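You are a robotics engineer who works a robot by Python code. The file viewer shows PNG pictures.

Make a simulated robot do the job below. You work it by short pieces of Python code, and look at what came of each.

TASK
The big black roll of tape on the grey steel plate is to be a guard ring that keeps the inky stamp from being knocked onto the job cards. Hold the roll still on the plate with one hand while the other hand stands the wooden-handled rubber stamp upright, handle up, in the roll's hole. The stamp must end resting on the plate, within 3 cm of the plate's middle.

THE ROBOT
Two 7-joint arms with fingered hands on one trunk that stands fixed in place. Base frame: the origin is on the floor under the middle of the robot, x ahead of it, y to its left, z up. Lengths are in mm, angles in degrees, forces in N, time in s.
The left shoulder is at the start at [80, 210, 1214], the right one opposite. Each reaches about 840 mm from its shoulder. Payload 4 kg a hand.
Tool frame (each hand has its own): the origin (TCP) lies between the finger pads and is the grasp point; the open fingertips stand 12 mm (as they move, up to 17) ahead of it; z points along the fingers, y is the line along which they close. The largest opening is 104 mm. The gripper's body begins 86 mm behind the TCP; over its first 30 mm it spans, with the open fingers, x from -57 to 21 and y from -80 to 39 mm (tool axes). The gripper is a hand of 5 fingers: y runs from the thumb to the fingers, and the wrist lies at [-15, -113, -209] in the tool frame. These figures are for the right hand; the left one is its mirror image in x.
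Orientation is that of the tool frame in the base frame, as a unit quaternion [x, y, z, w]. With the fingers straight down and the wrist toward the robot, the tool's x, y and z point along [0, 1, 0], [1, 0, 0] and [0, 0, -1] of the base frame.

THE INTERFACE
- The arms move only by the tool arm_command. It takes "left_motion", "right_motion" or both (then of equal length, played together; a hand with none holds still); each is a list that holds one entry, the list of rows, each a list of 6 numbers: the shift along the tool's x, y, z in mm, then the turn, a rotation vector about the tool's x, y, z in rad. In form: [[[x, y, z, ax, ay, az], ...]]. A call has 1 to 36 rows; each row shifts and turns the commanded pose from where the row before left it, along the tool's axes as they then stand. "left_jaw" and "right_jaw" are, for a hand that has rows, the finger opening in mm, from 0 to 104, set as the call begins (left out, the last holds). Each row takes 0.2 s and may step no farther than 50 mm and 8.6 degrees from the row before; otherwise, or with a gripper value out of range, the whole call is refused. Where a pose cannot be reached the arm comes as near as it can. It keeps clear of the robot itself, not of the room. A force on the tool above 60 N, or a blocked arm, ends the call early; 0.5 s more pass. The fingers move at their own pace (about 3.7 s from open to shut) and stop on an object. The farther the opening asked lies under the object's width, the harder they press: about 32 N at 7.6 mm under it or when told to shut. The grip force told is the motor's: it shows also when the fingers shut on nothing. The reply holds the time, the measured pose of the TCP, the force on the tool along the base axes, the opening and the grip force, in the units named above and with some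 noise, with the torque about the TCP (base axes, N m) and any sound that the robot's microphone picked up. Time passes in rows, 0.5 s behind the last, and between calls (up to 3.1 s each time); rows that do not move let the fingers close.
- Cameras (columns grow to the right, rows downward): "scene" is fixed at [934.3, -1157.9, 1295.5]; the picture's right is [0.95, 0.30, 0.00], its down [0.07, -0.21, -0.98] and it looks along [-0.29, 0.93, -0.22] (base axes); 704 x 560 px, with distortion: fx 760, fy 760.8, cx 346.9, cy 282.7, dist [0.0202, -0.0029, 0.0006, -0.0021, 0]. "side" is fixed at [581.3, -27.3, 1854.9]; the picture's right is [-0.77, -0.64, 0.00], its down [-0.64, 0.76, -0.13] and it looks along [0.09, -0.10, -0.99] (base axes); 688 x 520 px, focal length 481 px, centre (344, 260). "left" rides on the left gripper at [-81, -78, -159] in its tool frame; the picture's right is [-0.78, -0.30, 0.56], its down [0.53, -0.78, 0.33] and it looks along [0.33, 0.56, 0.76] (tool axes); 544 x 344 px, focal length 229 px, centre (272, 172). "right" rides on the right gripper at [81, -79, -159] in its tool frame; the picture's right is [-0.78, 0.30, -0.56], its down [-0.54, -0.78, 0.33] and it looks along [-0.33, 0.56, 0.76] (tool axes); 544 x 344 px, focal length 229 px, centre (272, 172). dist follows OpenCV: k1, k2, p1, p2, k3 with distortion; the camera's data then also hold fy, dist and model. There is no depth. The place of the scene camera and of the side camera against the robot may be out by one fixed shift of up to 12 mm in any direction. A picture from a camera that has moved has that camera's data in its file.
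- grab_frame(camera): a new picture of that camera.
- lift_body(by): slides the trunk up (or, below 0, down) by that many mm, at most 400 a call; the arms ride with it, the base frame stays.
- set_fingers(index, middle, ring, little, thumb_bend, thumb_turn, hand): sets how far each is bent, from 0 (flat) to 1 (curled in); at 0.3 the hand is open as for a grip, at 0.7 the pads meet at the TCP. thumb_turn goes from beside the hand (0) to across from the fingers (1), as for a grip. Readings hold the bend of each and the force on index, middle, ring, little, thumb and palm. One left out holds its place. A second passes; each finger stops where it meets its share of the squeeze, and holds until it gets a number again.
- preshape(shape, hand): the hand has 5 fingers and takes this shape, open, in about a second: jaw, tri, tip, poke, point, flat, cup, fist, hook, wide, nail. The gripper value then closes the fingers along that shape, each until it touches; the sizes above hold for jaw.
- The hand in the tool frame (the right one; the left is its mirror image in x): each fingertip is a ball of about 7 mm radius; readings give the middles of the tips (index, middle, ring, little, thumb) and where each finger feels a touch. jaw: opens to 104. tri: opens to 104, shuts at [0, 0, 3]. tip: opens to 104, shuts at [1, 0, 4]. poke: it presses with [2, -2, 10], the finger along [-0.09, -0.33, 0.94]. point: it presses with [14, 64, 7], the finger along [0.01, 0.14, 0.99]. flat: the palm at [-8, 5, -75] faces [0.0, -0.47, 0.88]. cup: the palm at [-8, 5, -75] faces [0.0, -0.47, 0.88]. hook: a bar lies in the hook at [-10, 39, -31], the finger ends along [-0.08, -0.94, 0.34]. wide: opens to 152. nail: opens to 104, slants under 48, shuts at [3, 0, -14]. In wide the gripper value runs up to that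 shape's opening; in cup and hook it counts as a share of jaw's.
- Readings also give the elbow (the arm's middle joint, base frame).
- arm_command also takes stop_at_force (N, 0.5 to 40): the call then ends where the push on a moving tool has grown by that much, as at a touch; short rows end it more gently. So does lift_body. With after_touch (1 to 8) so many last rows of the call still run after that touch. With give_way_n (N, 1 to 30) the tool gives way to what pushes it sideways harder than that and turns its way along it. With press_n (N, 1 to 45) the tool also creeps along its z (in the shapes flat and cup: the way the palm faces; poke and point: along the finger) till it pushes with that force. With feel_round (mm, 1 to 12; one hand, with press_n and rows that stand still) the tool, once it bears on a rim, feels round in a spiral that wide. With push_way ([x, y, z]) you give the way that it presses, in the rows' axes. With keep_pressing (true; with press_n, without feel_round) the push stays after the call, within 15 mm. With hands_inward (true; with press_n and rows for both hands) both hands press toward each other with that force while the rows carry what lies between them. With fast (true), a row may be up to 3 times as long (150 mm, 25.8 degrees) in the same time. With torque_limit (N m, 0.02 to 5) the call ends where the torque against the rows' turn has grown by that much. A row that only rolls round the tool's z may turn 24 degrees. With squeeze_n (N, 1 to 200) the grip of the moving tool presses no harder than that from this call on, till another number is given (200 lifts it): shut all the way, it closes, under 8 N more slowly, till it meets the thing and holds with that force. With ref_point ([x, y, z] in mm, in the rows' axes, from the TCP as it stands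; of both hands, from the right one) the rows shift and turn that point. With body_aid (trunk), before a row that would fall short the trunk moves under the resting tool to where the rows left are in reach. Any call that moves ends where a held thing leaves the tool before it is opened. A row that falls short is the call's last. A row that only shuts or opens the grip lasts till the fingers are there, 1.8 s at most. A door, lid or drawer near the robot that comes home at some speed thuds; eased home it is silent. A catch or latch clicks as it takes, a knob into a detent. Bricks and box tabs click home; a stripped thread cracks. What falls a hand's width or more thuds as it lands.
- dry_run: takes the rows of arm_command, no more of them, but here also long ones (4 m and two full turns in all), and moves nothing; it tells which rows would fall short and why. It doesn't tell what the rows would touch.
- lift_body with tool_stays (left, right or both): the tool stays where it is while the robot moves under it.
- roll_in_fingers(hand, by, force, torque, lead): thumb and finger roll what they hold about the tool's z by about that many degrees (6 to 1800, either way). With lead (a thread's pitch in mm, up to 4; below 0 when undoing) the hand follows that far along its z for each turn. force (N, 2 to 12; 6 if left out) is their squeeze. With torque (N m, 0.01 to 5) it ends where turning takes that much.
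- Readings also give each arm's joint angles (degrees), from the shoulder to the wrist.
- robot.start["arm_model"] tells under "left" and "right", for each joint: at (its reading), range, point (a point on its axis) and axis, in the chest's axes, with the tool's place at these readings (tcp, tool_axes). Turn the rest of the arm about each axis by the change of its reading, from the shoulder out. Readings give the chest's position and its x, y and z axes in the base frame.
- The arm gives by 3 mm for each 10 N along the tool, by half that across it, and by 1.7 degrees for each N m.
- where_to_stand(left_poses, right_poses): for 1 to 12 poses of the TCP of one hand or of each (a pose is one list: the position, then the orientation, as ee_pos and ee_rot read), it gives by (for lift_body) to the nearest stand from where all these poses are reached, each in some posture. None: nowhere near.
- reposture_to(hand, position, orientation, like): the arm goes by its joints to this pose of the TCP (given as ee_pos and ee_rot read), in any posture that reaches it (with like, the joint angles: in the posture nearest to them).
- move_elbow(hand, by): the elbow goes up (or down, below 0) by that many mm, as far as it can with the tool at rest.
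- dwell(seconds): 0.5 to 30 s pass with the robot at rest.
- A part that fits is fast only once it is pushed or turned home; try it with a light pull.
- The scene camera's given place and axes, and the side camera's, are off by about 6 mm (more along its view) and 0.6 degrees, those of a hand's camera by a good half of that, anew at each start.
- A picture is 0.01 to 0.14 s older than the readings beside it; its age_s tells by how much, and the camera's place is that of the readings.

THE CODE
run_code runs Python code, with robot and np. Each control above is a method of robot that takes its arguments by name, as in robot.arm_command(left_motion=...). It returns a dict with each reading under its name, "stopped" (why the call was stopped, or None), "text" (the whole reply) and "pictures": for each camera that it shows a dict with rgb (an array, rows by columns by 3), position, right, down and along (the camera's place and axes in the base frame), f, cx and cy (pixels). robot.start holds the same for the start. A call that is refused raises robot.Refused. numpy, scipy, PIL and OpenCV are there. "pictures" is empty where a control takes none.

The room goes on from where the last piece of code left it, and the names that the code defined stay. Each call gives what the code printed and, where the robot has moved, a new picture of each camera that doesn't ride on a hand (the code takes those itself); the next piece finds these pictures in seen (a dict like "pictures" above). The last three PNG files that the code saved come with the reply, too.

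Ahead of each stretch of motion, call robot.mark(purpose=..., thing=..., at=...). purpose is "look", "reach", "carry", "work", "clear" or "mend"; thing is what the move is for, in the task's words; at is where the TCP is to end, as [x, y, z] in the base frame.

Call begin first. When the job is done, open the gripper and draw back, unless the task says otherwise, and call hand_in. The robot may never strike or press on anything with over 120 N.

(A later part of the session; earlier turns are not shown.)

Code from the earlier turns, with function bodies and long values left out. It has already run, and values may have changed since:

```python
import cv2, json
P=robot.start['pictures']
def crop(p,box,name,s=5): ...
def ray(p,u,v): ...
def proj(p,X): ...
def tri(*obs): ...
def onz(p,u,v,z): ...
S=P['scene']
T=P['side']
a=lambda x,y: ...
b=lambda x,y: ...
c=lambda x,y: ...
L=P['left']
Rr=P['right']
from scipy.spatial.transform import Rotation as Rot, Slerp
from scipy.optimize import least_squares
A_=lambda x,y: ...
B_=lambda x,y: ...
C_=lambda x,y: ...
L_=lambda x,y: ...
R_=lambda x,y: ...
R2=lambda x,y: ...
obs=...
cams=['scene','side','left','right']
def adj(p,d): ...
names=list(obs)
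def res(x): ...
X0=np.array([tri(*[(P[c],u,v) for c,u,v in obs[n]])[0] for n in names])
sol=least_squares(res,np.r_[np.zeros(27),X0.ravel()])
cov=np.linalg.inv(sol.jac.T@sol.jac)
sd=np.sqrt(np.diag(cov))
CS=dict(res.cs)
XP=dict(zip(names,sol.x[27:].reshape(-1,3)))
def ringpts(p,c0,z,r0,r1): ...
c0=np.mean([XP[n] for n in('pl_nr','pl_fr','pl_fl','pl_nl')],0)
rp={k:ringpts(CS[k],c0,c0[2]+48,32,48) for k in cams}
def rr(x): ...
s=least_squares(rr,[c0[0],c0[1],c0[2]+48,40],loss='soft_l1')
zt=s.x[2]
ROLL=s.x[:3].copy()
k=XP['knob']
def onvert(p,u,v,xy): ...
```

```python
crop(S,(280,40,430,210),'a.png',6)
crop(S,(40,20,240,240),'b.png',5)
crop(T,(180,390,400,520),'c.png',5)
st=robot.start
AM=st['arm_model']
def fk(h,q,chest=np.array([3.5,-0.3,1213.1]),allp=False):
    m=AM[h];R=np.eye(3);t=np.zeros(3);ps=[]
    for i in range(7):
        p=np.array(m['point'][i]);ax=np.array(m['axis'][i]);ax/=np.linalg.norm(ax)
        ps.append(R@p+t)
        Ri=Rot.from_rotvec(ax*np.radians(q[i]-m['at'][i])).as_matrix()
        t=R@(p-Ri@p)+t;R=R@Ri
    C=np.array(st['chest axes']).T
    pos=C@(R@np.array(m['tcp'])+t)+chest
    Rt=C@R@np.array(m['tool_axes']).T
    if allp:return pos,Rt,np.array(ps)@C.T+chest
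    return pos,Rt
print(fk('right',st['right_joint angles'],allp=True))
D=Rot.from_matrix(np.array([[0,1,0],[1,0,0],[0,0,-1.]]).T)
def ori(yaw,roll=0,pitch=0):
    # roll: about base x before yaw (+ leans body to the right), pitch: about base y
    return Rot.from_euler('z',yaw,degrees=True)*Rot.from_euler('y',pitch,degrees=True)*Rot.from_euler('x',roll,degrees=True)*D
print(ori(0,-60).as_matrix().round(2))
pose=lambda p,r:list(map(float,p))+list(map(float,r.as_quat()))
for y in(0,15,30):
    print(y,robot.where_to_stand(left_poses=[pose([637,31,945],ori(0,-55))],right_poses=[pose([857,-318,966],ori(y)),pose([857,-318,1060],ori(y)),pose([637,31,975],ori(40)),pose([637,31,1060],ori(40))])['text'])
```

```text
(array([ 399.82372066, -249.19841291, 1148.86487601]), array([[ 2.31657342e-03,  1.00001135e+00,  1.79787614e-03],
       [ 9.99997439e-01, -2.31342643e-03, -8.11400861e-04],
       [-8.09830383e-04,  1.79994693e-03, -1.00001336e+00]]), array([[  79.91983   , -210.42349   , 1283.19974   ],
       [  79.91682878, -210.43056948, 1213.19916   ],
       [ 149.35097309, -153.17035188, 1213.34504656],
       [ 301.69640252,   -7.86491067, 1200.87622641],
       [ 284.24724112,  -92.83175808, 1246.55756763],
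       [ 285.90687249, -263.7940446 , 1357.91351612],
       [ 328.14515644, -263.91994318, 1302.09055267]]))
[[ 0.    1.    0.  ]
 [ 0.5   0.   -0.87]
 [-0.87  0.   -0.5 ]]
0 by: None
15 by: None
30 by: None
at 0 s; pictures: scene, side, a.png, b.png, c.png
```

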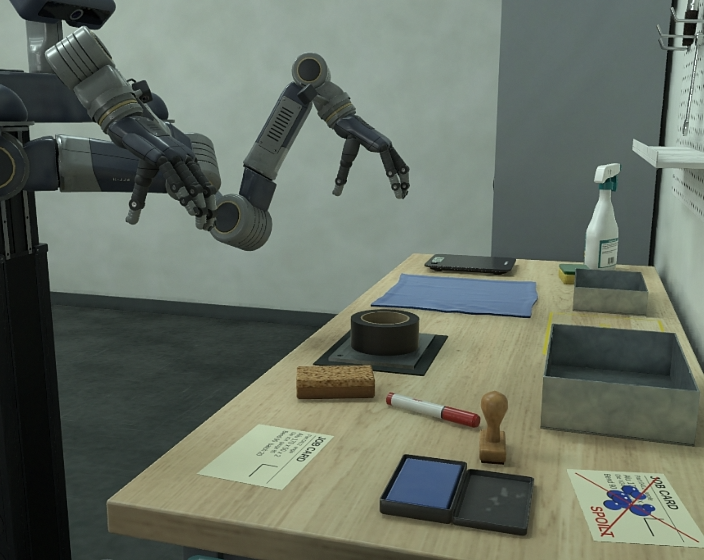

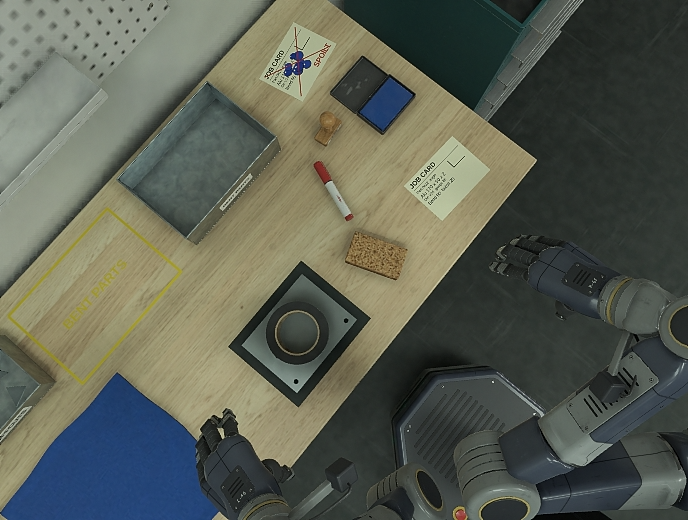

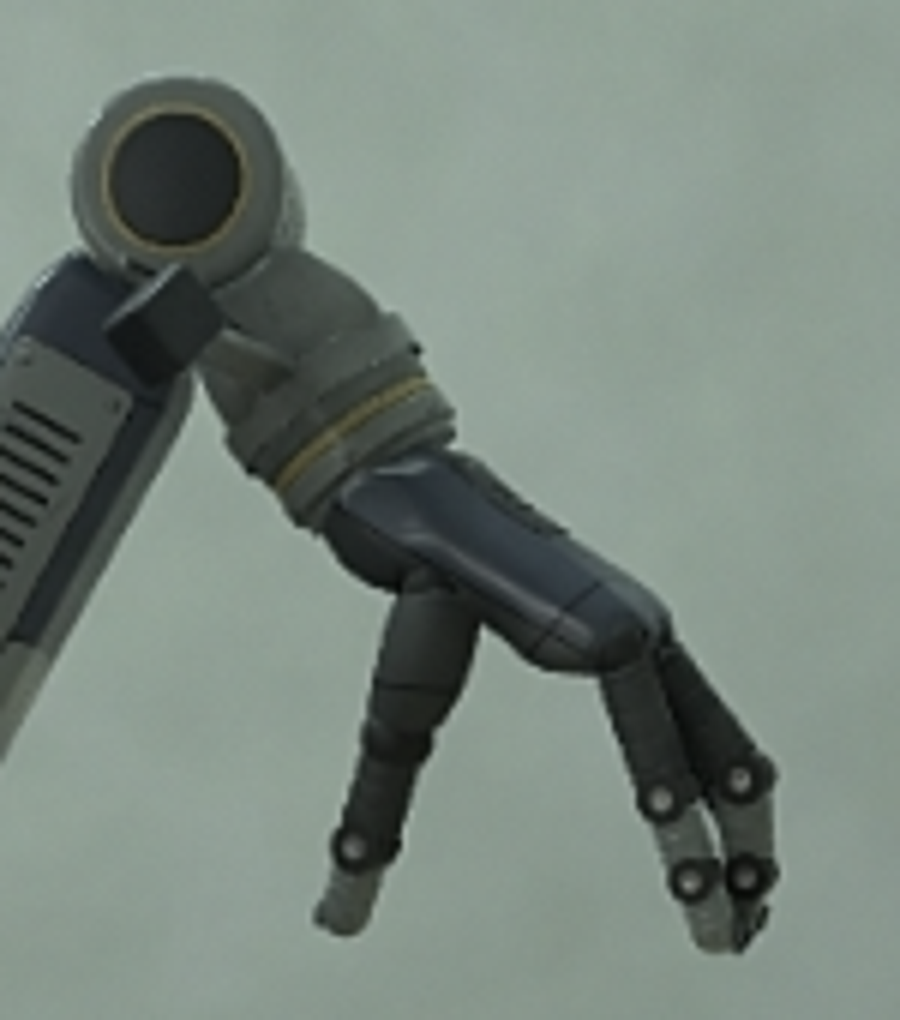

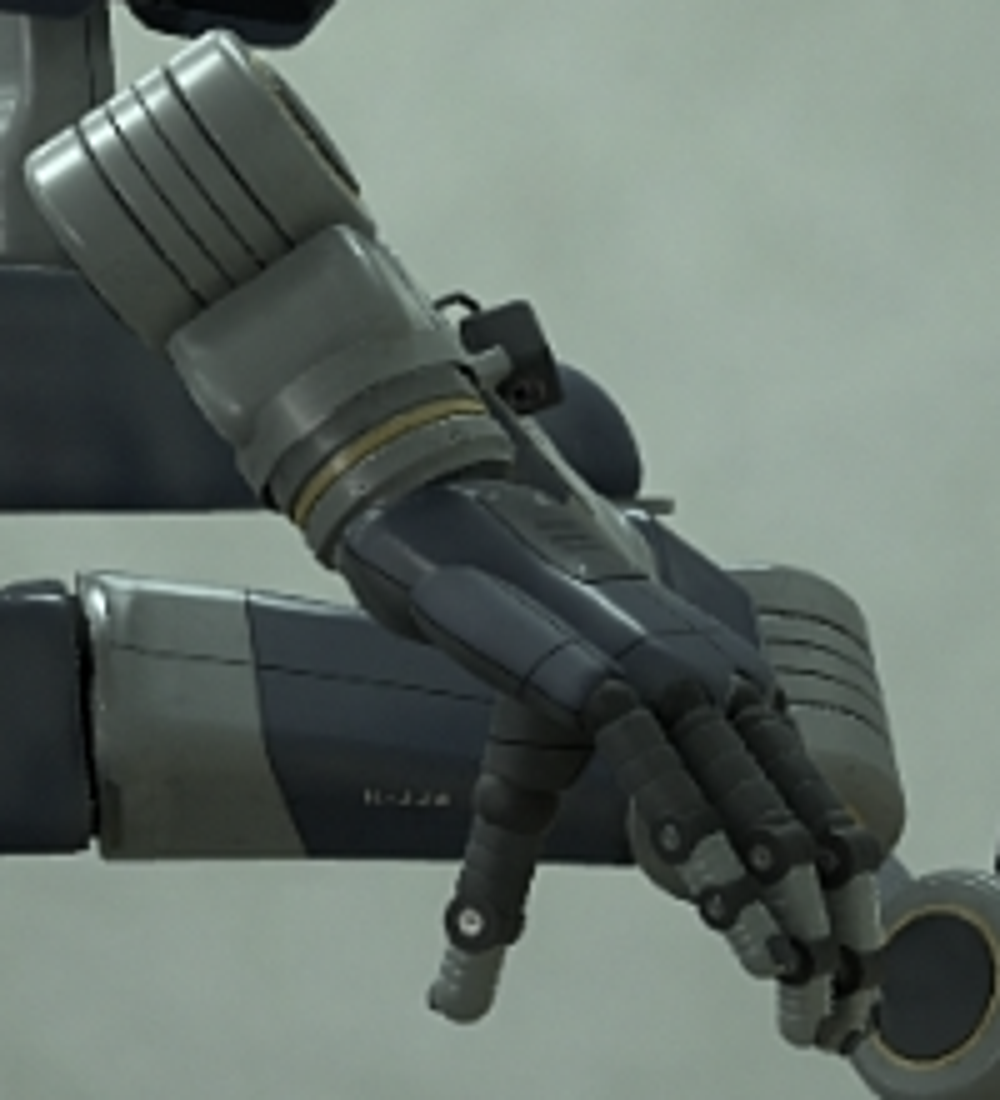

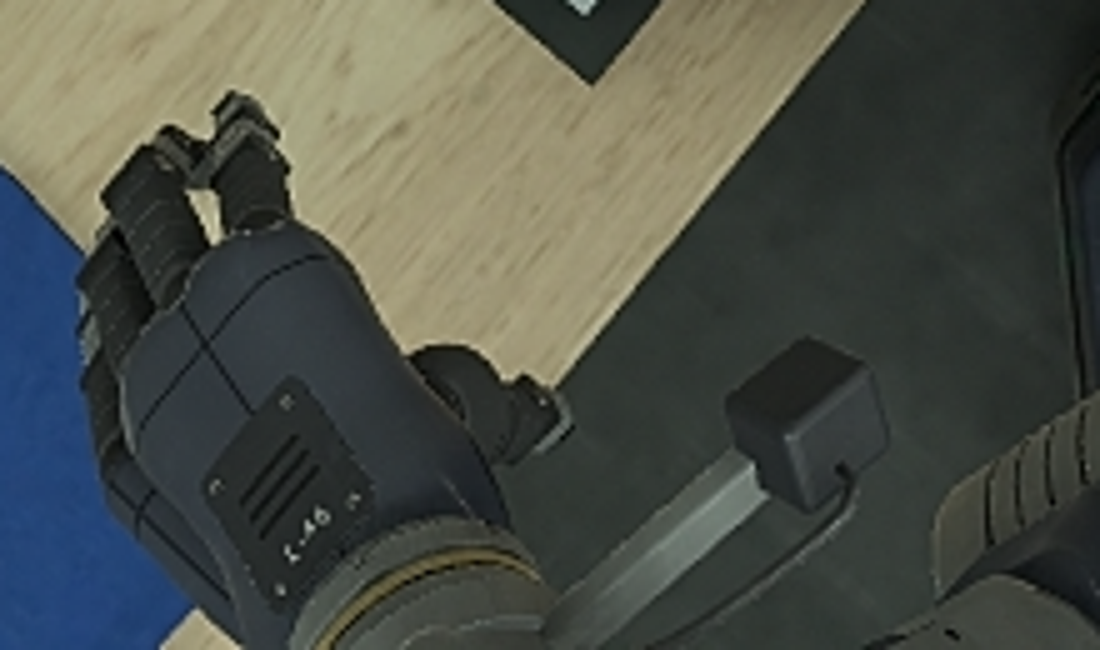

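```python
for e in(2,10,15,20,30,40,50):
    q=list(st['right_joint angles']);q[3]=e
    _,_,ps=fk('right',q,allp=True);print(e,np.linalg.norm(ps[5]-ps[1]).round(1))
K=XP['knob']
for pit in(20,23,26,29,32,36):
    r=ori(-12,0,-pit)
    w=K+r.apply([-15,-113,-209])
    print(pit,w.round(),np.linalg.norm(w[:2]-[80,-210]).round(),robot.where_to_stand(right_poses=[pose(K,r)])['text'],robot.where_to_stand(right_poses=[pose(K,r),pose(K+[0,0,50],r)])['text'])
print(robot.where_to_stand(left_poses=[pose([637,31,945],ori(0,-55))],right_poses=[pose([637,31,975],ori(40,0,-27)),pose([637,31,1060],ori(40,0,-27))])['text'])
```

```text
2 599.2
10 594.2
15 589.6
20 583.9
30 569.2
40 550.1
50 526.9
20 [ 680. -296. 1119.] 606.0 by: None by: None
23 [ 672. -294. 1110.] 598.0 by: None by: None
26 [ 665. -292. 1100.] 590.0 by: None by: None
29 [ 658. -291. 1089.] 583.0 by: None by: None
32 [ 651. -290. 1079.] 577.0 by: None by: None
36 [ 644. -288. 1064.] 569.0 by: None by: None
by: 0.0
at 0 s; pictures: scene, side
```

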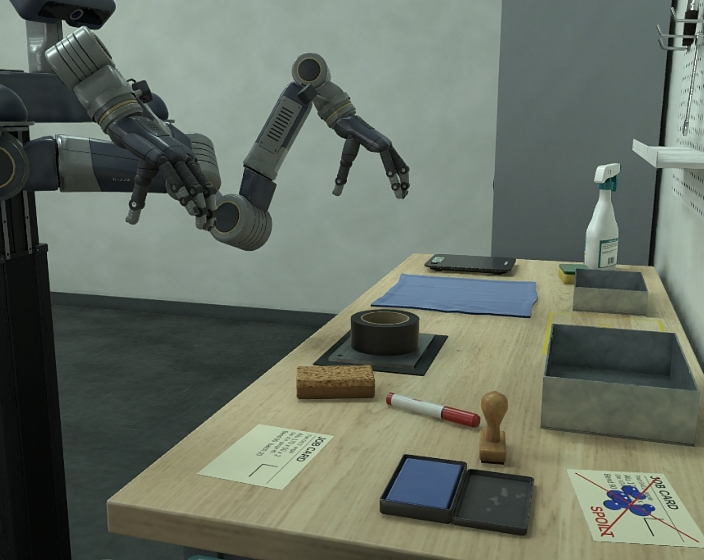

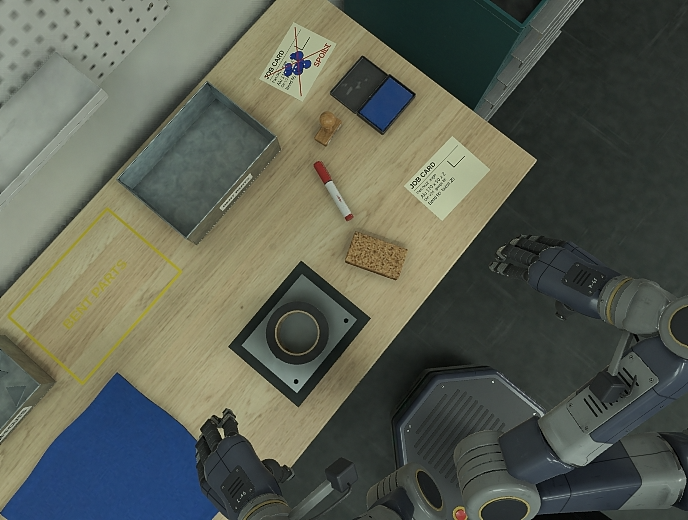

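```python
def row_between(p0,r0,p1,r1):
    return list(map(float,np.r_[r0.inv().apply(np.array(p1)-p0),(r0.inv()*r1).as_rotvec()]))
pR=np.array(st['right_ee_pos']);rR=Rot.from_quat(st['right_ee_rot'])
pL=np.array(st['left_ee_pos']);rL=Rot.from_quat(st['left_ee_rot'])
for pit,dz in((26,110),(30,120),(36,140),(45,150),(45,0),(55,0)):
    r=ori(-12,0,-pit)
    d=robot.dry_run(right_motion=[[row_between(pR,rR,K+[0,0,dz],r)]])
    print(pit,dz,d['text'])
for pit in(40,45,50,60):
    print(pit,robot.where_to_stand(right_poses=[pose(K,ori(-12,0,-pit))])['text'])
for dx in(10,20,30,40,60):
    print(dx,robot.where_to_stand(right_poses=[pose(K-[dx,0,0],ori(-12,0,-30))])['text'])
```

```text
26 110 every row is in reach
right fingertips at the last pose, as now bent (base frame): [[909.0, -324.0, 1097.0], [906.0, -341.0, 1096.0], [901.0, -357.0, 1100.0], [888.0, -370.0, 1116.0], [804.0, -308.0, 1046.0]]
30 120 every row is in reach
right fingertips at the last pose, as now bent (base frame): [[907.0, -324.0, 1111.0], [905.0, -341.0, 1110.0], [899.0, -357.0, 1114.0], [885.0, -369.0, 1129.0], [806.0, -308.0, 1053.0]]
36 140 every row is in reach
right fingertips at the last pose, as now bent (base frame): [[904.0, -323.0, 1136.0], [902.0, -340.0, 1136.0], [896.0, -356.0, 1139.0], [880.0, -368.0, 1153.0], [810.0, -309.0, 1068.0]]
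45 150 every row is in reach
right fingertips at the last pose, as now bent (base frame): [[899.0, -322.0, 1153.0], [896.0, -339.0, 1153.0], [890.0, -355.0, 1156.0], [872.0, -367.0, 1168.0], [816.0, -310.0, 1071.0]]
45 0 every row is in reach
right fingertips at the last pose, as now bent (base frame): [[899.0, -322.0, 1003.0], [897.0, -339.0, 1003.0], [890.0, -355.0, 1006.0], [873.0, -366.0, 1018.0], [816.0, -310.0, 921.0]]
55 0 every row is in reach
right fingertips at the last pose, as now bent (base frame): [[891.0, -320.0, 1010.0], [889.0, -337.0, 1010.0], [883.0, -353.0, 1012.0], [863.0, -364.0, 1022.0], [824.0, -312.0, 915.0]]
40 by: -100.0
45 by: -200.0
50 by: -200.0
60 by: -200.0
10 by: None
20 by: -100.0
30 by: -100.0
40 by: -100.0
60 by: -100.0
at 0 s; pictures: scene, side
```

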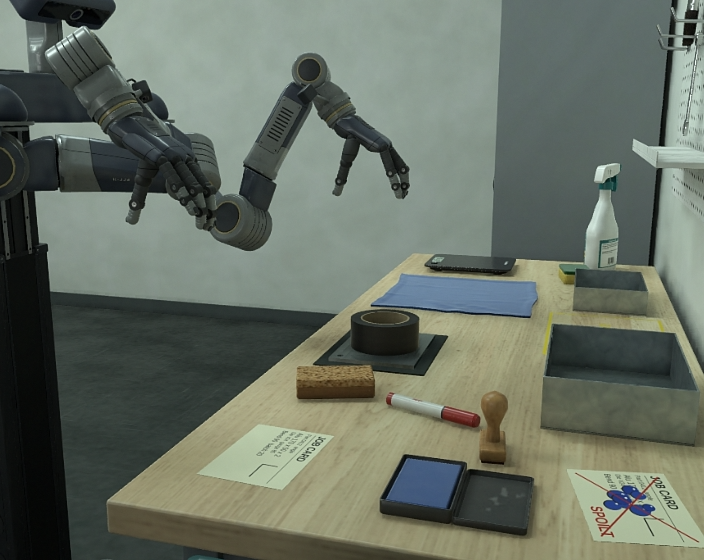

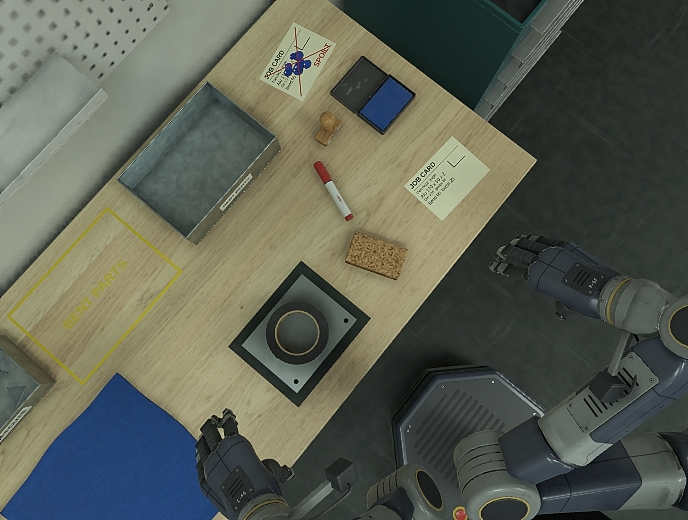

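```python
def ontool(p,u,v,pos,rot,x):
    o,d=ray(p,u,v);o=rot.inv().apply(o-pos);d=rot.inv().apply(d);return o+d*(x-o[0])/d[0]
for nm,uv,x in[('i_mcp',(620,650),-12),('i_pip',(660,798),-16),('i_dip',(690,882),-14),('i_tip',(712,932),-6),('m_pip',(740,780),4),('m_dip',(747,877),4),('t_tip',(345,912),0),('t_ip',(352,847),-8),('t_mp',(397,745),0),('t_base',(440,600),0),('wrist',(175,178),-22),('cam',(163,325),-81),('flange',(352,435),15),('palm_lo',(545,665),-10)]:
    print(nm,ontool(CS['scene'],280+uv[0]/6,40+uv[1]/6,pL,rL,x).round(1))
for pit,dz in((20,90),(22,100),(24,100),(30,0),(35,0),(28,60)):
    r=ori(-12,0,-pit)
    d=robot.dry_run(right_motion=[[row_between(pR,rR,K+[0,0,dz],r)]])
    print(pit,dz,d['text'].split('right fingertips')[0])
```

```text
i_mcp [-12.   31.5 -79.7]
i_pip [-16.   45.3 -37.2]
i_dip [-14.   54.3 -12.6]
i_tip [-6.  59.3  2.7]
m_pip [  4.   64.7 -41.6]
m_dip [  4.   67.4 -13. ]
t_tip [  0.  -57.4   1.1]
t_ip [ -8.  -52.6 -19.4]
t_mp [  0.  -40.9 -49.8]
t_base [  0.  -27.5 -93.1]
wrist [ -22.  -102.7 -214.5]
cam [ -81.   -85.3 -171.1]
flange [  15.   -60.  -141.2]
palm_lo [-10.    8.1 -74.9]
20 90 right hand would fall short: row 1 (row 1: joint 4 at its end (1 is at the shoulder); short by 5.0 mm and 0.0 degrees; no clear posture reaches the last pose from here; with body_aid the robot looks for a place from which the rows are in reach)

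22 100 every row is in reach

24 100 every row is in reach

30 0 every row is in reach

35 0 every row is in reach

28 60 every row is in reach
at 0 s; pictures: scene, side
```

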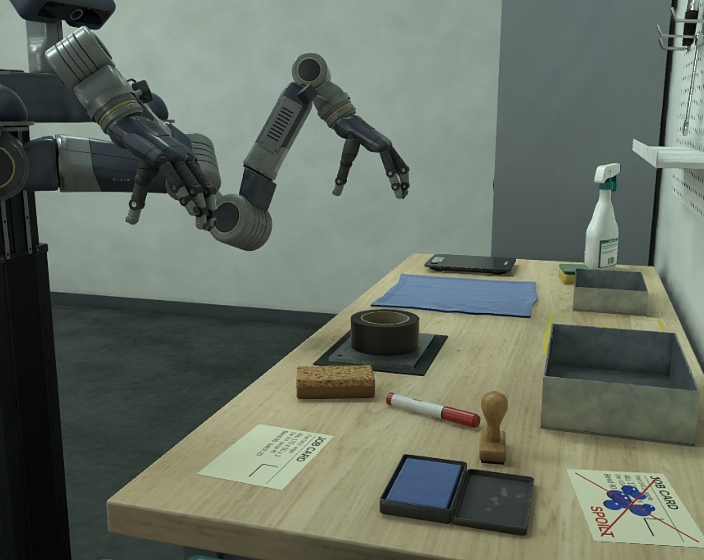

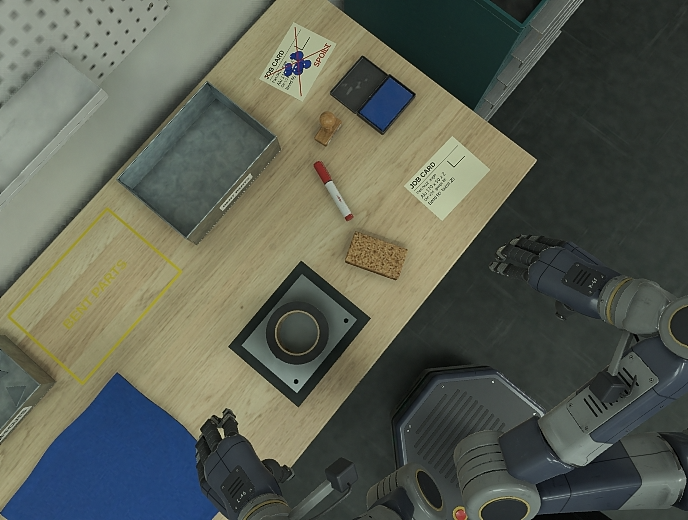

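```python
def chain(pts,r):
    out=[]
    for p,q in zip(pts[:-1],pts[1:]):
        for t in np.linspace(0,1,8):out.append(np.r_[np.array(p)*(1-t)+np.array(q)*t,r])
    return out
body=[]
for x in(8,-15,-40):body+=chain([(x,24,-84-(10 if x<-30 else 0)),(x*.7-5,-45,-125)],16)
body+=chain([(-15,-66,-148),(-15,-113,-209)],38)+chain([(81,-82,-166),(81,-86,-172)],22)+chain([(81,-85,-170),(0,-80,-165)],9)
HR=np.array(body+chain([(12,31,-80),(14,38,-36),(10,30,-12),(6,20,6)],9)+chain([(-8,36,-84),(-6,52,-38),(-9,36,-9),(-11,20,6)],9)+chain([(-28,32,-86),(-28,62,-45),(-28,67,-16),(-28,60,0)],9)+chain([(-48,20,-92),(-48,50,-55),(-43,57,-19)],9)+chain([(0,-27,-93),(0,-30,-48)],14)+chain([(0,-30,-48),(0,-28,-17),(0,-22,6)],9))
HL=np.array(body+chain([(12,31,-80),(14,50,-38),(10,60,-14),(6,65,1)],9)+chain([(-8,36,-84),(-6,67,-43),(-9,72,-14),(-11,65,2)],9)+chain([(-28,32,-86),(-28,63,-45),(-28,69,-16),(-28,63,-1)],9)+chain([(-48,20,-92),(-48,50,-55),(-43,57,-19)],9)+chain([(0,-27,-93),(0,-44,-50)],14)+chain([(0,-44,-50),(0,-57,-21),(0,-65,0)],9))*[-1,1,1,1]
def world(H,p,r):return np.c_[r.apply(H[:,:3])+p,H[:,3]]
def gap(A,B):return (np.linalg.norm(A[:,None,:3]-B[None,:,:3],axis=2)-A[:,None,3]-B[None,:,3]).min()
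for ly in(-30,-15,0,15):
    WL=world(HL,[637,31,943],ori(ly,-52,-4))
    print(ly,[ (ry,round(min(gap(WL,world(HR,[635,30,975+dz],ori(ry,0,-26))) for dz in(0,20,40,70)))) for ry in(15,25,35,45,55)])
d=robot.dry_run(left_motion=[[row_between(pL,rL,[637,31,943+90],ori(-10,-52,-4)),[0]*6,[0]*6]],right_motion=[[row_between(pR,rR,K+[0,0,90],ori(-10,0,-26)),row_between(K+[0,0,90],ori(-10,0,-26),[635,30,1130],ori(35,0,-26)),row_between(np.array([635,30,1130]),ori(35,0,-26),[635,30,1065],ori(35,0,-26))]]);print(d['text'])
print('bin',tri((CS['scene'],543,376),(CS['side'],280,138)),onz(CS['scene'],541,428,900))
```

```text
-30 [(15, 5), (25, 0), (35, -4), (45, -9), (55, -16)]
-15 [(15, 13), (25, 7), (35, 2), (45, -2), (55, -7)]
0 [(15, 13), (25, 14), (35, 9), (45, 4), (55, 0)]
15 [(15, 7), (25, 13), (35, 13), (45, 12), (55, 6)]
every row is in reach
left fingertips at the last pose, as now bent (base frame): [[692.0, 15.0, 1041.0], [696.0, 24.0, 1027.0], [700.0, 37.0, 1016.0], [701.0, 62.0, 1016.0], [578.0, 40.0, 1029.0]]
right fingertips at the last pose, as now bent (base frame): [[674.0, 65.0, 1091.0], [685.0, 52.0, 1090.0], [693.0, 37.0, 1094.0], [694.0, 19.0, 1110.0], [591.0, 0.0, 1040.0]]
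bin (array([ 903.2, -228.4,  969.3]), [3.1, 3.1]) [ 907.28078377 -224.89708863  900.        ]
at 0 s; pictures: scene, side
```

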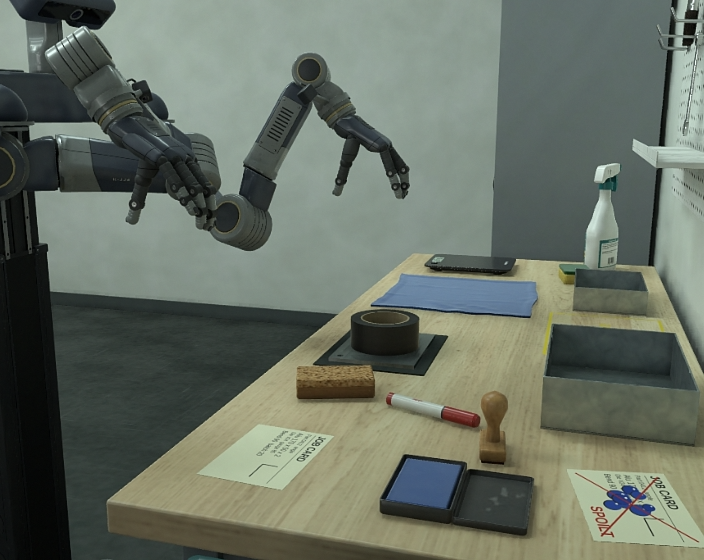

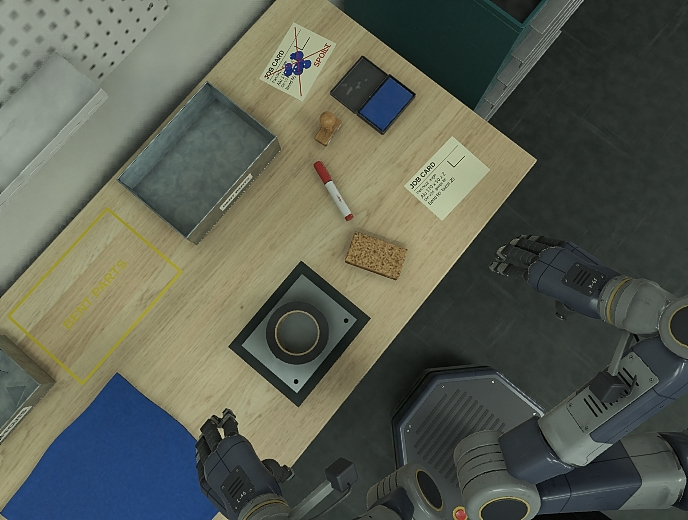

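```python
def rollgap(W,c=ROLL):
    r=np.linalg.norm(W[:,:2]-c[:2],axis=1);dr=np.maximum(np.maximum(37.5-r,r-57.7),0);dz=np.maximum(W[:,2]-c[2],0)
    return np.hypot(dr,dz)-W[:,3]
KT=np.array([-2,0,5.])
for lr in(-52,-58):
  for rr_,rp_ in((0,-26),(12,-24),(20,-22)):
    print('L roll',lr,'R',rr_,rp_,'rollgap',rollgap(world(HR,np.array([637,31.5,970.7])-ori(20,rr_,rp_).apply(KT),ori(20,rr_,rp_))).min().round(1))
    for ly in(-10,5,20):
        WL=world(HL,[637,34,946],ori(ly,lr,-3))
        print('   ',ly,[ (ry,round(min(gap(WL,world(HR,np.array([637,31.5,970.7+dz])-ori(ry,rr_,rp_).apply(KT),ori(ry,rr_,rp_))) for dz in(0,20,40,70)))) for ry in(-5,5,15,25,35)])
for y in(-40,-34,-28,-22):
    r=ori(y,20,-22);w=K-r.apply(KT)+r.apply([-15,-113,-209]);print(y,w.round(),np.linalg.norm(w-[80,-210,1113]).round())
```

```text
L roll -52 R 0 -26 rollgap 6.7
    -10 [(-5, 14), (5, 14), (15, 14), (25, 8), (35, 3)]
    5 [(-5, -2), (5, 10), (15, 14), (25, 15), (35, 11)]
    20 [(-5, -11), (5, -2), (15, 4), (25, 15), (35, 15)]
L roll -52 R 12 -24 rollgap 7.3
    -10 [(-5, 15), (5, 15), (15, 9), (25, 3), (35, -2)]
    5 [(-5, 5), (5, 16), (15, 15), (25, 12), (35, 6)]
    20 [(-5, -15), (5, -4), (15, 16), (25, 16), (35, 16)]
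L roll -52 R 20 -22 rollgap 7.7
    -10 [(-5, 15), (5, 12), (15, 5), (25, 0), (35, -5)]
    5 [(-5, 17), (5, 16), (15, 15), (25, 8), (35, 2)]
    20 [(-5, -12), (5, 9), (15, 17), (25, 16), (35, 11)]
L roll -58 R 0 -26 rollgap 6.7
    -10 [(-5, 16), (5, 17), (15, 17), (25, 11), (35, 6)]
    5 [(-5, -5), (5, 16), (15, 17), (25, 18), (35, 14)]
    20 [(-5, -10), (5, -11), (15, 5), (25, 17), (35, 18)]
L roll -58 R 12 -24 rollgap 7.3
    -10 [(-5, 17), (5, 17), (15, 12), (25, 6), (35, 1)]
    5 [(-5, 13), (5, 18), (15, 18), (25, 15), (35, 9)]
    20 [(-5, -20), (5, 2), (15, 19), (25, 18), (35, 18)]
L roll -58 R 20 -22 rollgap 7.7
    -10 [(-5, 17), (5, 13), (15, 7), (25, 2), (35, -3)]
    5 [(-5, 19), (5, 18), (15, 17), (25, 10), (35, 4)]
    20 [(-5, -1), (5, 18), (15, 19), (25, 18), (35, 13)]
-40 [ 665. -269. 1101.] 588.0
-34 [ 661. -289. 1101.] 586.0
-28 [ 659. -310. 1101.] 588.0
-22 [ 659. -330. 1101.] 592.0
at 0 s; pictures: none, as the robot has not moved
```

```python
robot.mark(purpose="reach",thing="roll of tape",at=[637,34,945])
r=robot.preshape(shape="wide",hand="left")
robot.mark(purpose="reach",thing="rubber stamp",at=[855,-317,966])
r=robot.preshape(shape="tri",hand="right")
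r=robot.lift_body(by=-90)
print(r['text']);last=r
```

```text
time_s: 3.5
left_ee_pos: [566.3, 169.4, 1062.0]
left_ee_rot: [0.707, 0.707, -0.001, -0.001]
left_force: [-1.0, -0.3, -0.1]
left_moment: [0.01, -0.02, 0.0]
left_finger_gap: 152.0
left_finger_force: 0.0
left_shape: wide
left_bend: [0.14, 0.16, 0.13, 0.01, 0.0, 1.0]
left_finger forces: [0.1, 0.0, 0.0, 0.0, 0.1, 0.1]
left_fingertips: [[-5.8, 81.4, -14.0], [11.1, 82.8, -12.7], [27.6, 83.5, -16.9], [44.8, 76.1, -34.9], [-0.1, -84.4, -14.5]]
left_joint angles: [-20.0, 70.0, 21.8, 89.2, -26.1, -115.4, -15.1]
left_elbow: [336.6, 109.3, 1006.2]
right_ee_pos: [403.3, -247.7, 1058.9]
right_ee_rot: [0.707, 0.707, -0.001, 0.0]
right_force: [0.1, -0.4, 0.4]
right_moment: [0.02, 0.01, 0.01]
right_finger_gap: 102.3
right_finger_force: 0.0
right_shape: tri
right_bend: [0.31, 0.3, 0.95, 0.96, 0.3, 0.97]
right_finger forces: [0.0, 0.0, 0.1, 0.1, 0.0, 0.0]
right_fingertips: [[7.9, 57.7, 1.7], [-8.7, 59.5, 4.1], [-24.7, -6.6, -55.2], [-35.8, -8.0, -62.2], [0.9, -60.3, 1.4]]
right_joint angles: [-39.6, 90.1, 50.2, 121.7, -72.0, -115.3, -68.1]
right_elbow: [300.1, -4.5, 1113.7]
trunk travel left (down, up): [-499.0, 341.0]
chest position: [2.3, -0.5, 1124.3]
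chest axes: [[1.0, 0.0, -0.0026], [0.0, 1.0, -0.0001], [0.0026, 0.0001, 1.0]]
at 3 s; pictures: scene, side
```

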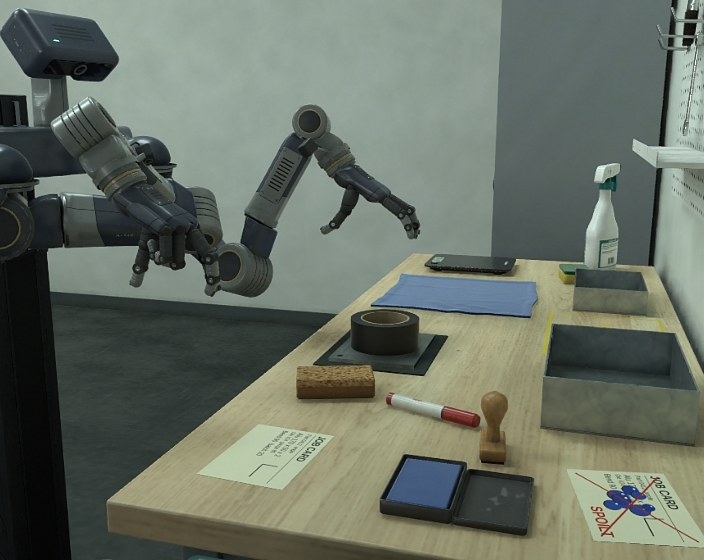

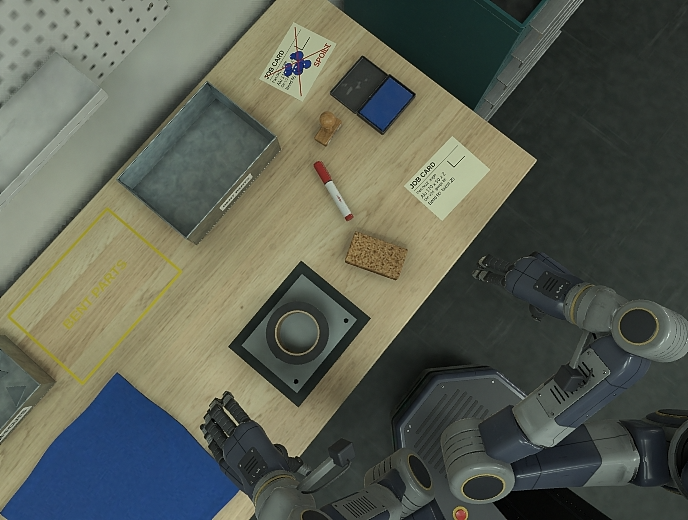

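```python
def cur(h,r=None):
    r=r or last
    return np.array(r[h+'_ee_pos'],float),Rot.from_quat(r[h+'_ee_rot'])
def ease(n):
    t=np.linspace(0,1,n+1);return 0.35*t+0.65*(3*t**2-2*t**3)
def bez(ctrl,s):
    c=[np.array(p,float) for p in ctrl]
    while len(c)>1:c=[p*(1-s)+q*s for p,q in zip(c[:-1],c[1:])]
    return c[0]
def path(ctrl,r0,r1,n):
    sl=Slerp([0,1],Rot.concatenate([r0,r1]))
    return [(bez(ctrl,s),sl(min(s,1))) for s in ease(n)]
def rows(ps):
    o=[row_between(a[0],a[1],b[0],b[1]) for a,b in zip(ps[:-1],ps[1:])]
    m=np.array(o);assert np.linalg.norm(m[:,:3],axis=1).max()<50 and np.degrees(np.linalg.norm(m[:,3:],axis=1).max())<8.6
    return o
OL=ori(5,-55,-3);GL=np.array([637,33,945.])
OR=ori(-25,12,-24);KT=np.array([0,0,5.]);GR=K-OR.apply(KT)
p0,r0=cur('left');p1,r1=cur('right')
preL=GL-OL.apply([0,0,55]);preR=GR-OR.apply([0,0,50])
PL=path([p0,[620,130,1030],preL],r0,OL,13);PR=path([p1,[700,-300,1065],preR],r1,OR,13)
print(preL,preR)
d=robot.dry_run(left_motion=[rows(PL)],right_motion=[rows(PR)]);print(d['text'])
if d['text'].startswith('every row'):
    robot.mark(purpose="reach",thing="rubber stamp (right hand) and roll of tape (left hand)",at=[float(x) for x in preR.round()])
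    last=robot.arm_command(left_motion=[rows(PL)],right_motion=[rows(PR)],left_jaw=140,right_jaw=56)
    print(last['text']);print(last['pictures'].keys())
    Q1={k:robot.grab_frame(camera=k)['pictures'][k] for k in cams};S1=last
    crop(Q1['left'],(0,0,544,344),'a.png',2);crop(Q1['right'],(0,0,544,344),'b.png',2)
```

```text
[631.42859647  77.73802431 976.50347034] [ 831.96388814 -318.99839782 1010.612022  ]
every row is in reach
left fingertips at the last pose, as now bent (base frame): [[711.0, 94.0, 994.0], [712.0, 103.0, 980.0], [713.0, 116.0, 968.0], [703.0, 140.0, 964.0], [546.0, 84.0, 981.0]]
right fingertips at the last pose, as now bent (base frame): [[883.0, -335.0, 1034.0], [878.0, -351.0, 1030.0], [792.0, -341.0, 1053.0], [784.0, -351.0, 1057.0], [782.0, -297.0, 985.0]]
time_s: 7.1
left_ee_pos: [629.8, 77.2, 977.1]
left_ee_rot: [0.607, 0.646, -0.295, 0.357]
left_force: [0.4, -0.6, 1.2]
left_moment: [-0.01, -0.02, 0.01]
left_finger_gap: 139.5
left_finger_force: 0.1
left_shape: wide
left_bend: [0.19, 0.2, 0.17, 0.07, 0.0, 1.0]
left_finger forces: [0.0, 0.0, 0.1, 0.1, 0.0, 0.1]
left_fingertips: [[-6.1, 75.3, -8.9], [11.2, 77.0, -8.1], [28.4, 77.7, -11.7], [44.0, 73.5, -33.2], [-0.1, -78.3, -9.0]]
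left_joint angles: [-31.0, 58.0, 60.2, 85.0, 10.2, -89.7, -0.9]
left_elbow: [285.6, 66.6, 958.3]
right_ee_pos: [830.8, -319.8, 1011.1]
right_ee_rot: [0.808, 0.541, 0.198, 0.12]
right_force: [-0.7, 0.2, -0.3]
right_moment: [-0.01, -0.01, -0.02]
right_finger_gap: 55.5
right_finger_force: 0.0
right_shape: tri
right_bend: [0.48, 0.49, 0.95, 0.96, 0.49, 1.0]
right_finger forces: [0.1, 0.0, 0.1, 0.0, 0.0, 0.1]
right_fingertips: [[8.8, 35.4, 4.2], [-9.3, 34.6, 3.7], [-24.7, -6.6, -55.2], [-37.2, -8.6, -61.5], [-0.1, -37.1, 2.5]]
right_joint angles: [-8.1, 86.8, 70.6, 35.3, -55.9, -37.7, -5.9]
right_elbow: [373.4, -151.0, 1101.6]
left joints allow a turn about the tool's z of: [110.0, -130.0]
right joints allow a turn about the tool's z of: [40.0, -50.0]
trunk travel left (down, up): [-499.0, 341.0]
chest position: [3.6, 0.4, 1124.7]
chest axes: [[1.0, 0.0, -0.0036], [0.0, 1.0, 0.0003], [0.0036, -0.0003, 1.0]]
dict_keys([])
at 7 s; pictures: scene, side, a.png, b.png
```

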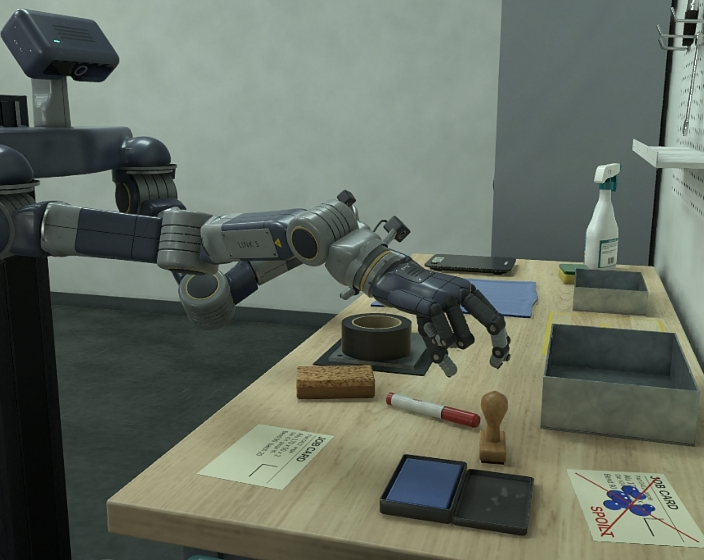

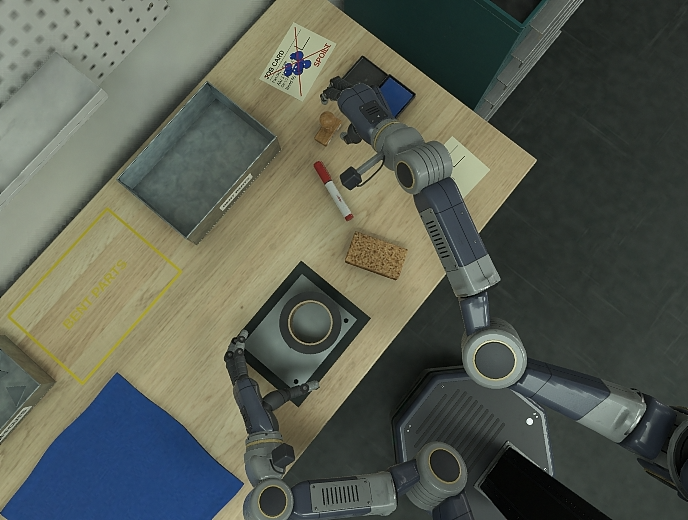

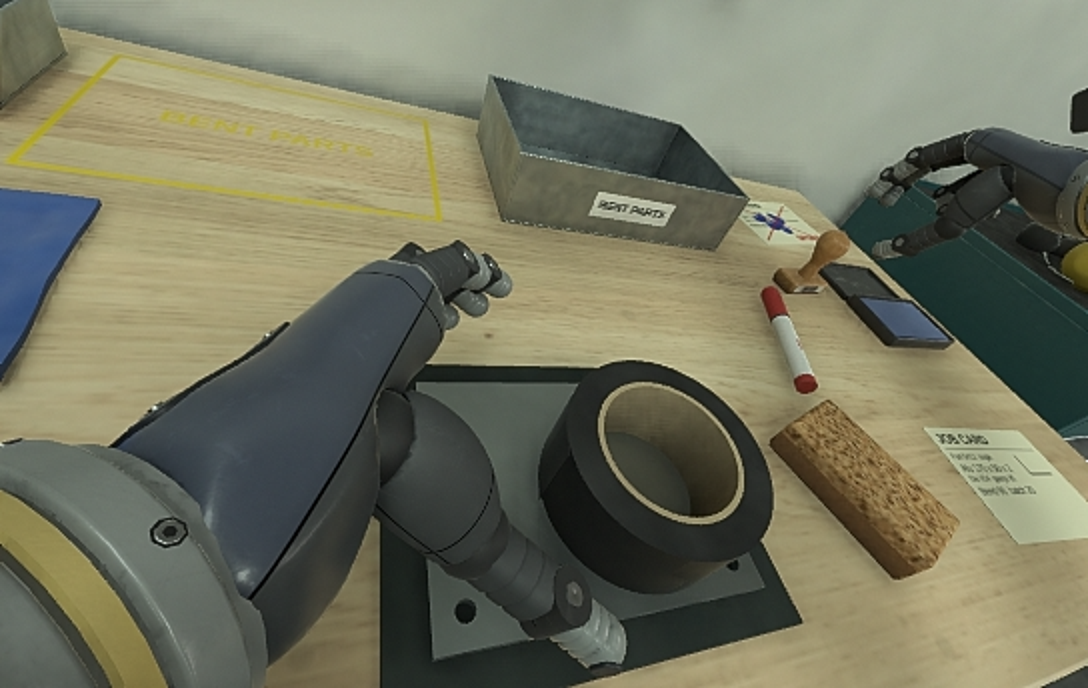

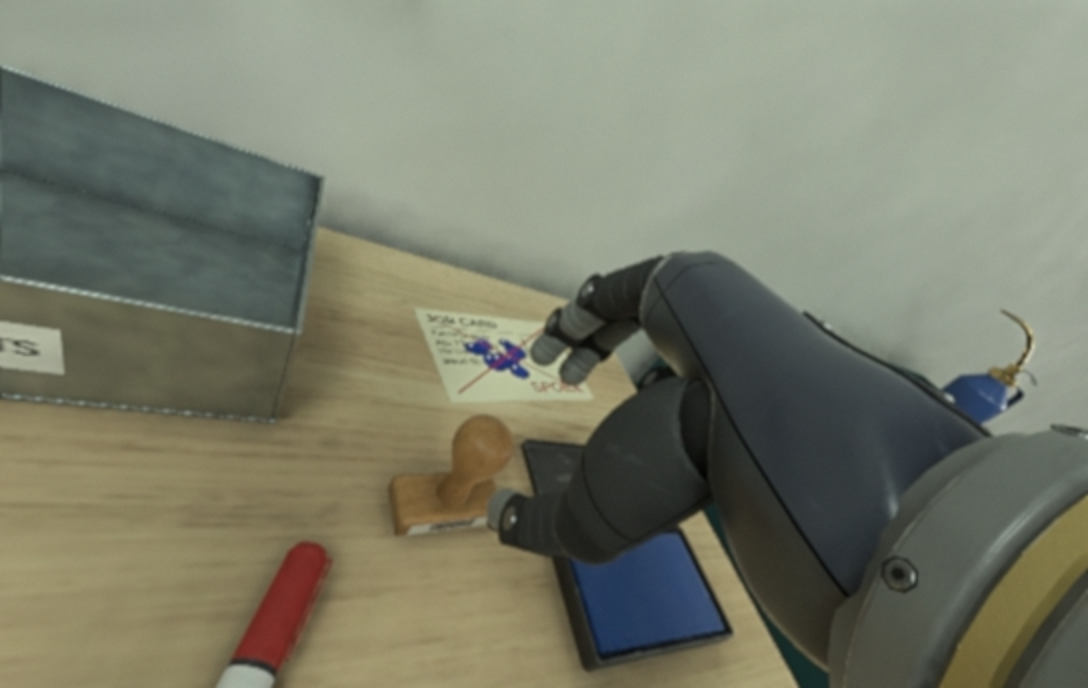

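```python
camfix={}
for i,cn in enumerate(cams):
    d=sol.x[6*i:6*i+6].copy()
    if i<2:d[:3]+=sol.x[24:27]
    else:
        r_=(rL if cn=='left' else rR).inv();d=np.r_[r_.apply(d[:3]),r_.apply(d[3:])]
    camfix[cn]=d
def fixed(cn,p,state):
    d=camfix[cn]
    if cn in('left','right'):
        r_=cur(cn,state)[1];d=np.r_[r_.apply(d[:3]),r_.apply(d[3:])]
    return adj(p,d)
def snap():
    o={}
    for k in cams:
        g=robot.grab_frame(camera=k);o[k]=fixed(k,g['pictures'][k],last);snap.g=g
    return o
def ringfit(p,c,z):
    c=np.array(c[:2],float)
    for w in(9,5):
        uv=ringpts(p,c,z,39.3-w,39.3+w);X=np.array([onz(p,u,v,z)[:2] for u,v in uv])
        s=least_squares(lambda x:np.linalg.norm(X-x[:2],axis=1)-x[2],[*c,39.3],loss='cauchy',f_scale=.7);c=s.x[:2]
    return s.x.round(1)
Q2=snap();print(snap.g['text'][:300])
for k in('scene','side','left'):
    print(k,ringfit(fixed(k,Q1[k],last),[630,2],ROLL[2]),ringfit(Q2[k],[630,2],ROLL[2]))
print([round(rollgap(world(HL,p,r)).min()) for p,r in PL])
crop(Q2['side'],(210,240,390,430),'a.png',6);crop(Q2['scene'],(290,270,550,480),'b.png',5);crop(Q2['left'],(170,110,430,344),'c.png',5)
```

```text
taken
scene [629.9   2.5  39.5] [629.9   2.5  39.5]
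side [630.5   2.   39.3] [630.5   2.   39.3]
left [628.7   3.6  39. ] [628.7   3.6  39. ]
[118, 115, 110, 104, 96, 87, 78, 69, 58, 47, 37, 29, 22, 18]
at 7 s; pictures: a.png, b.png, c.png
```

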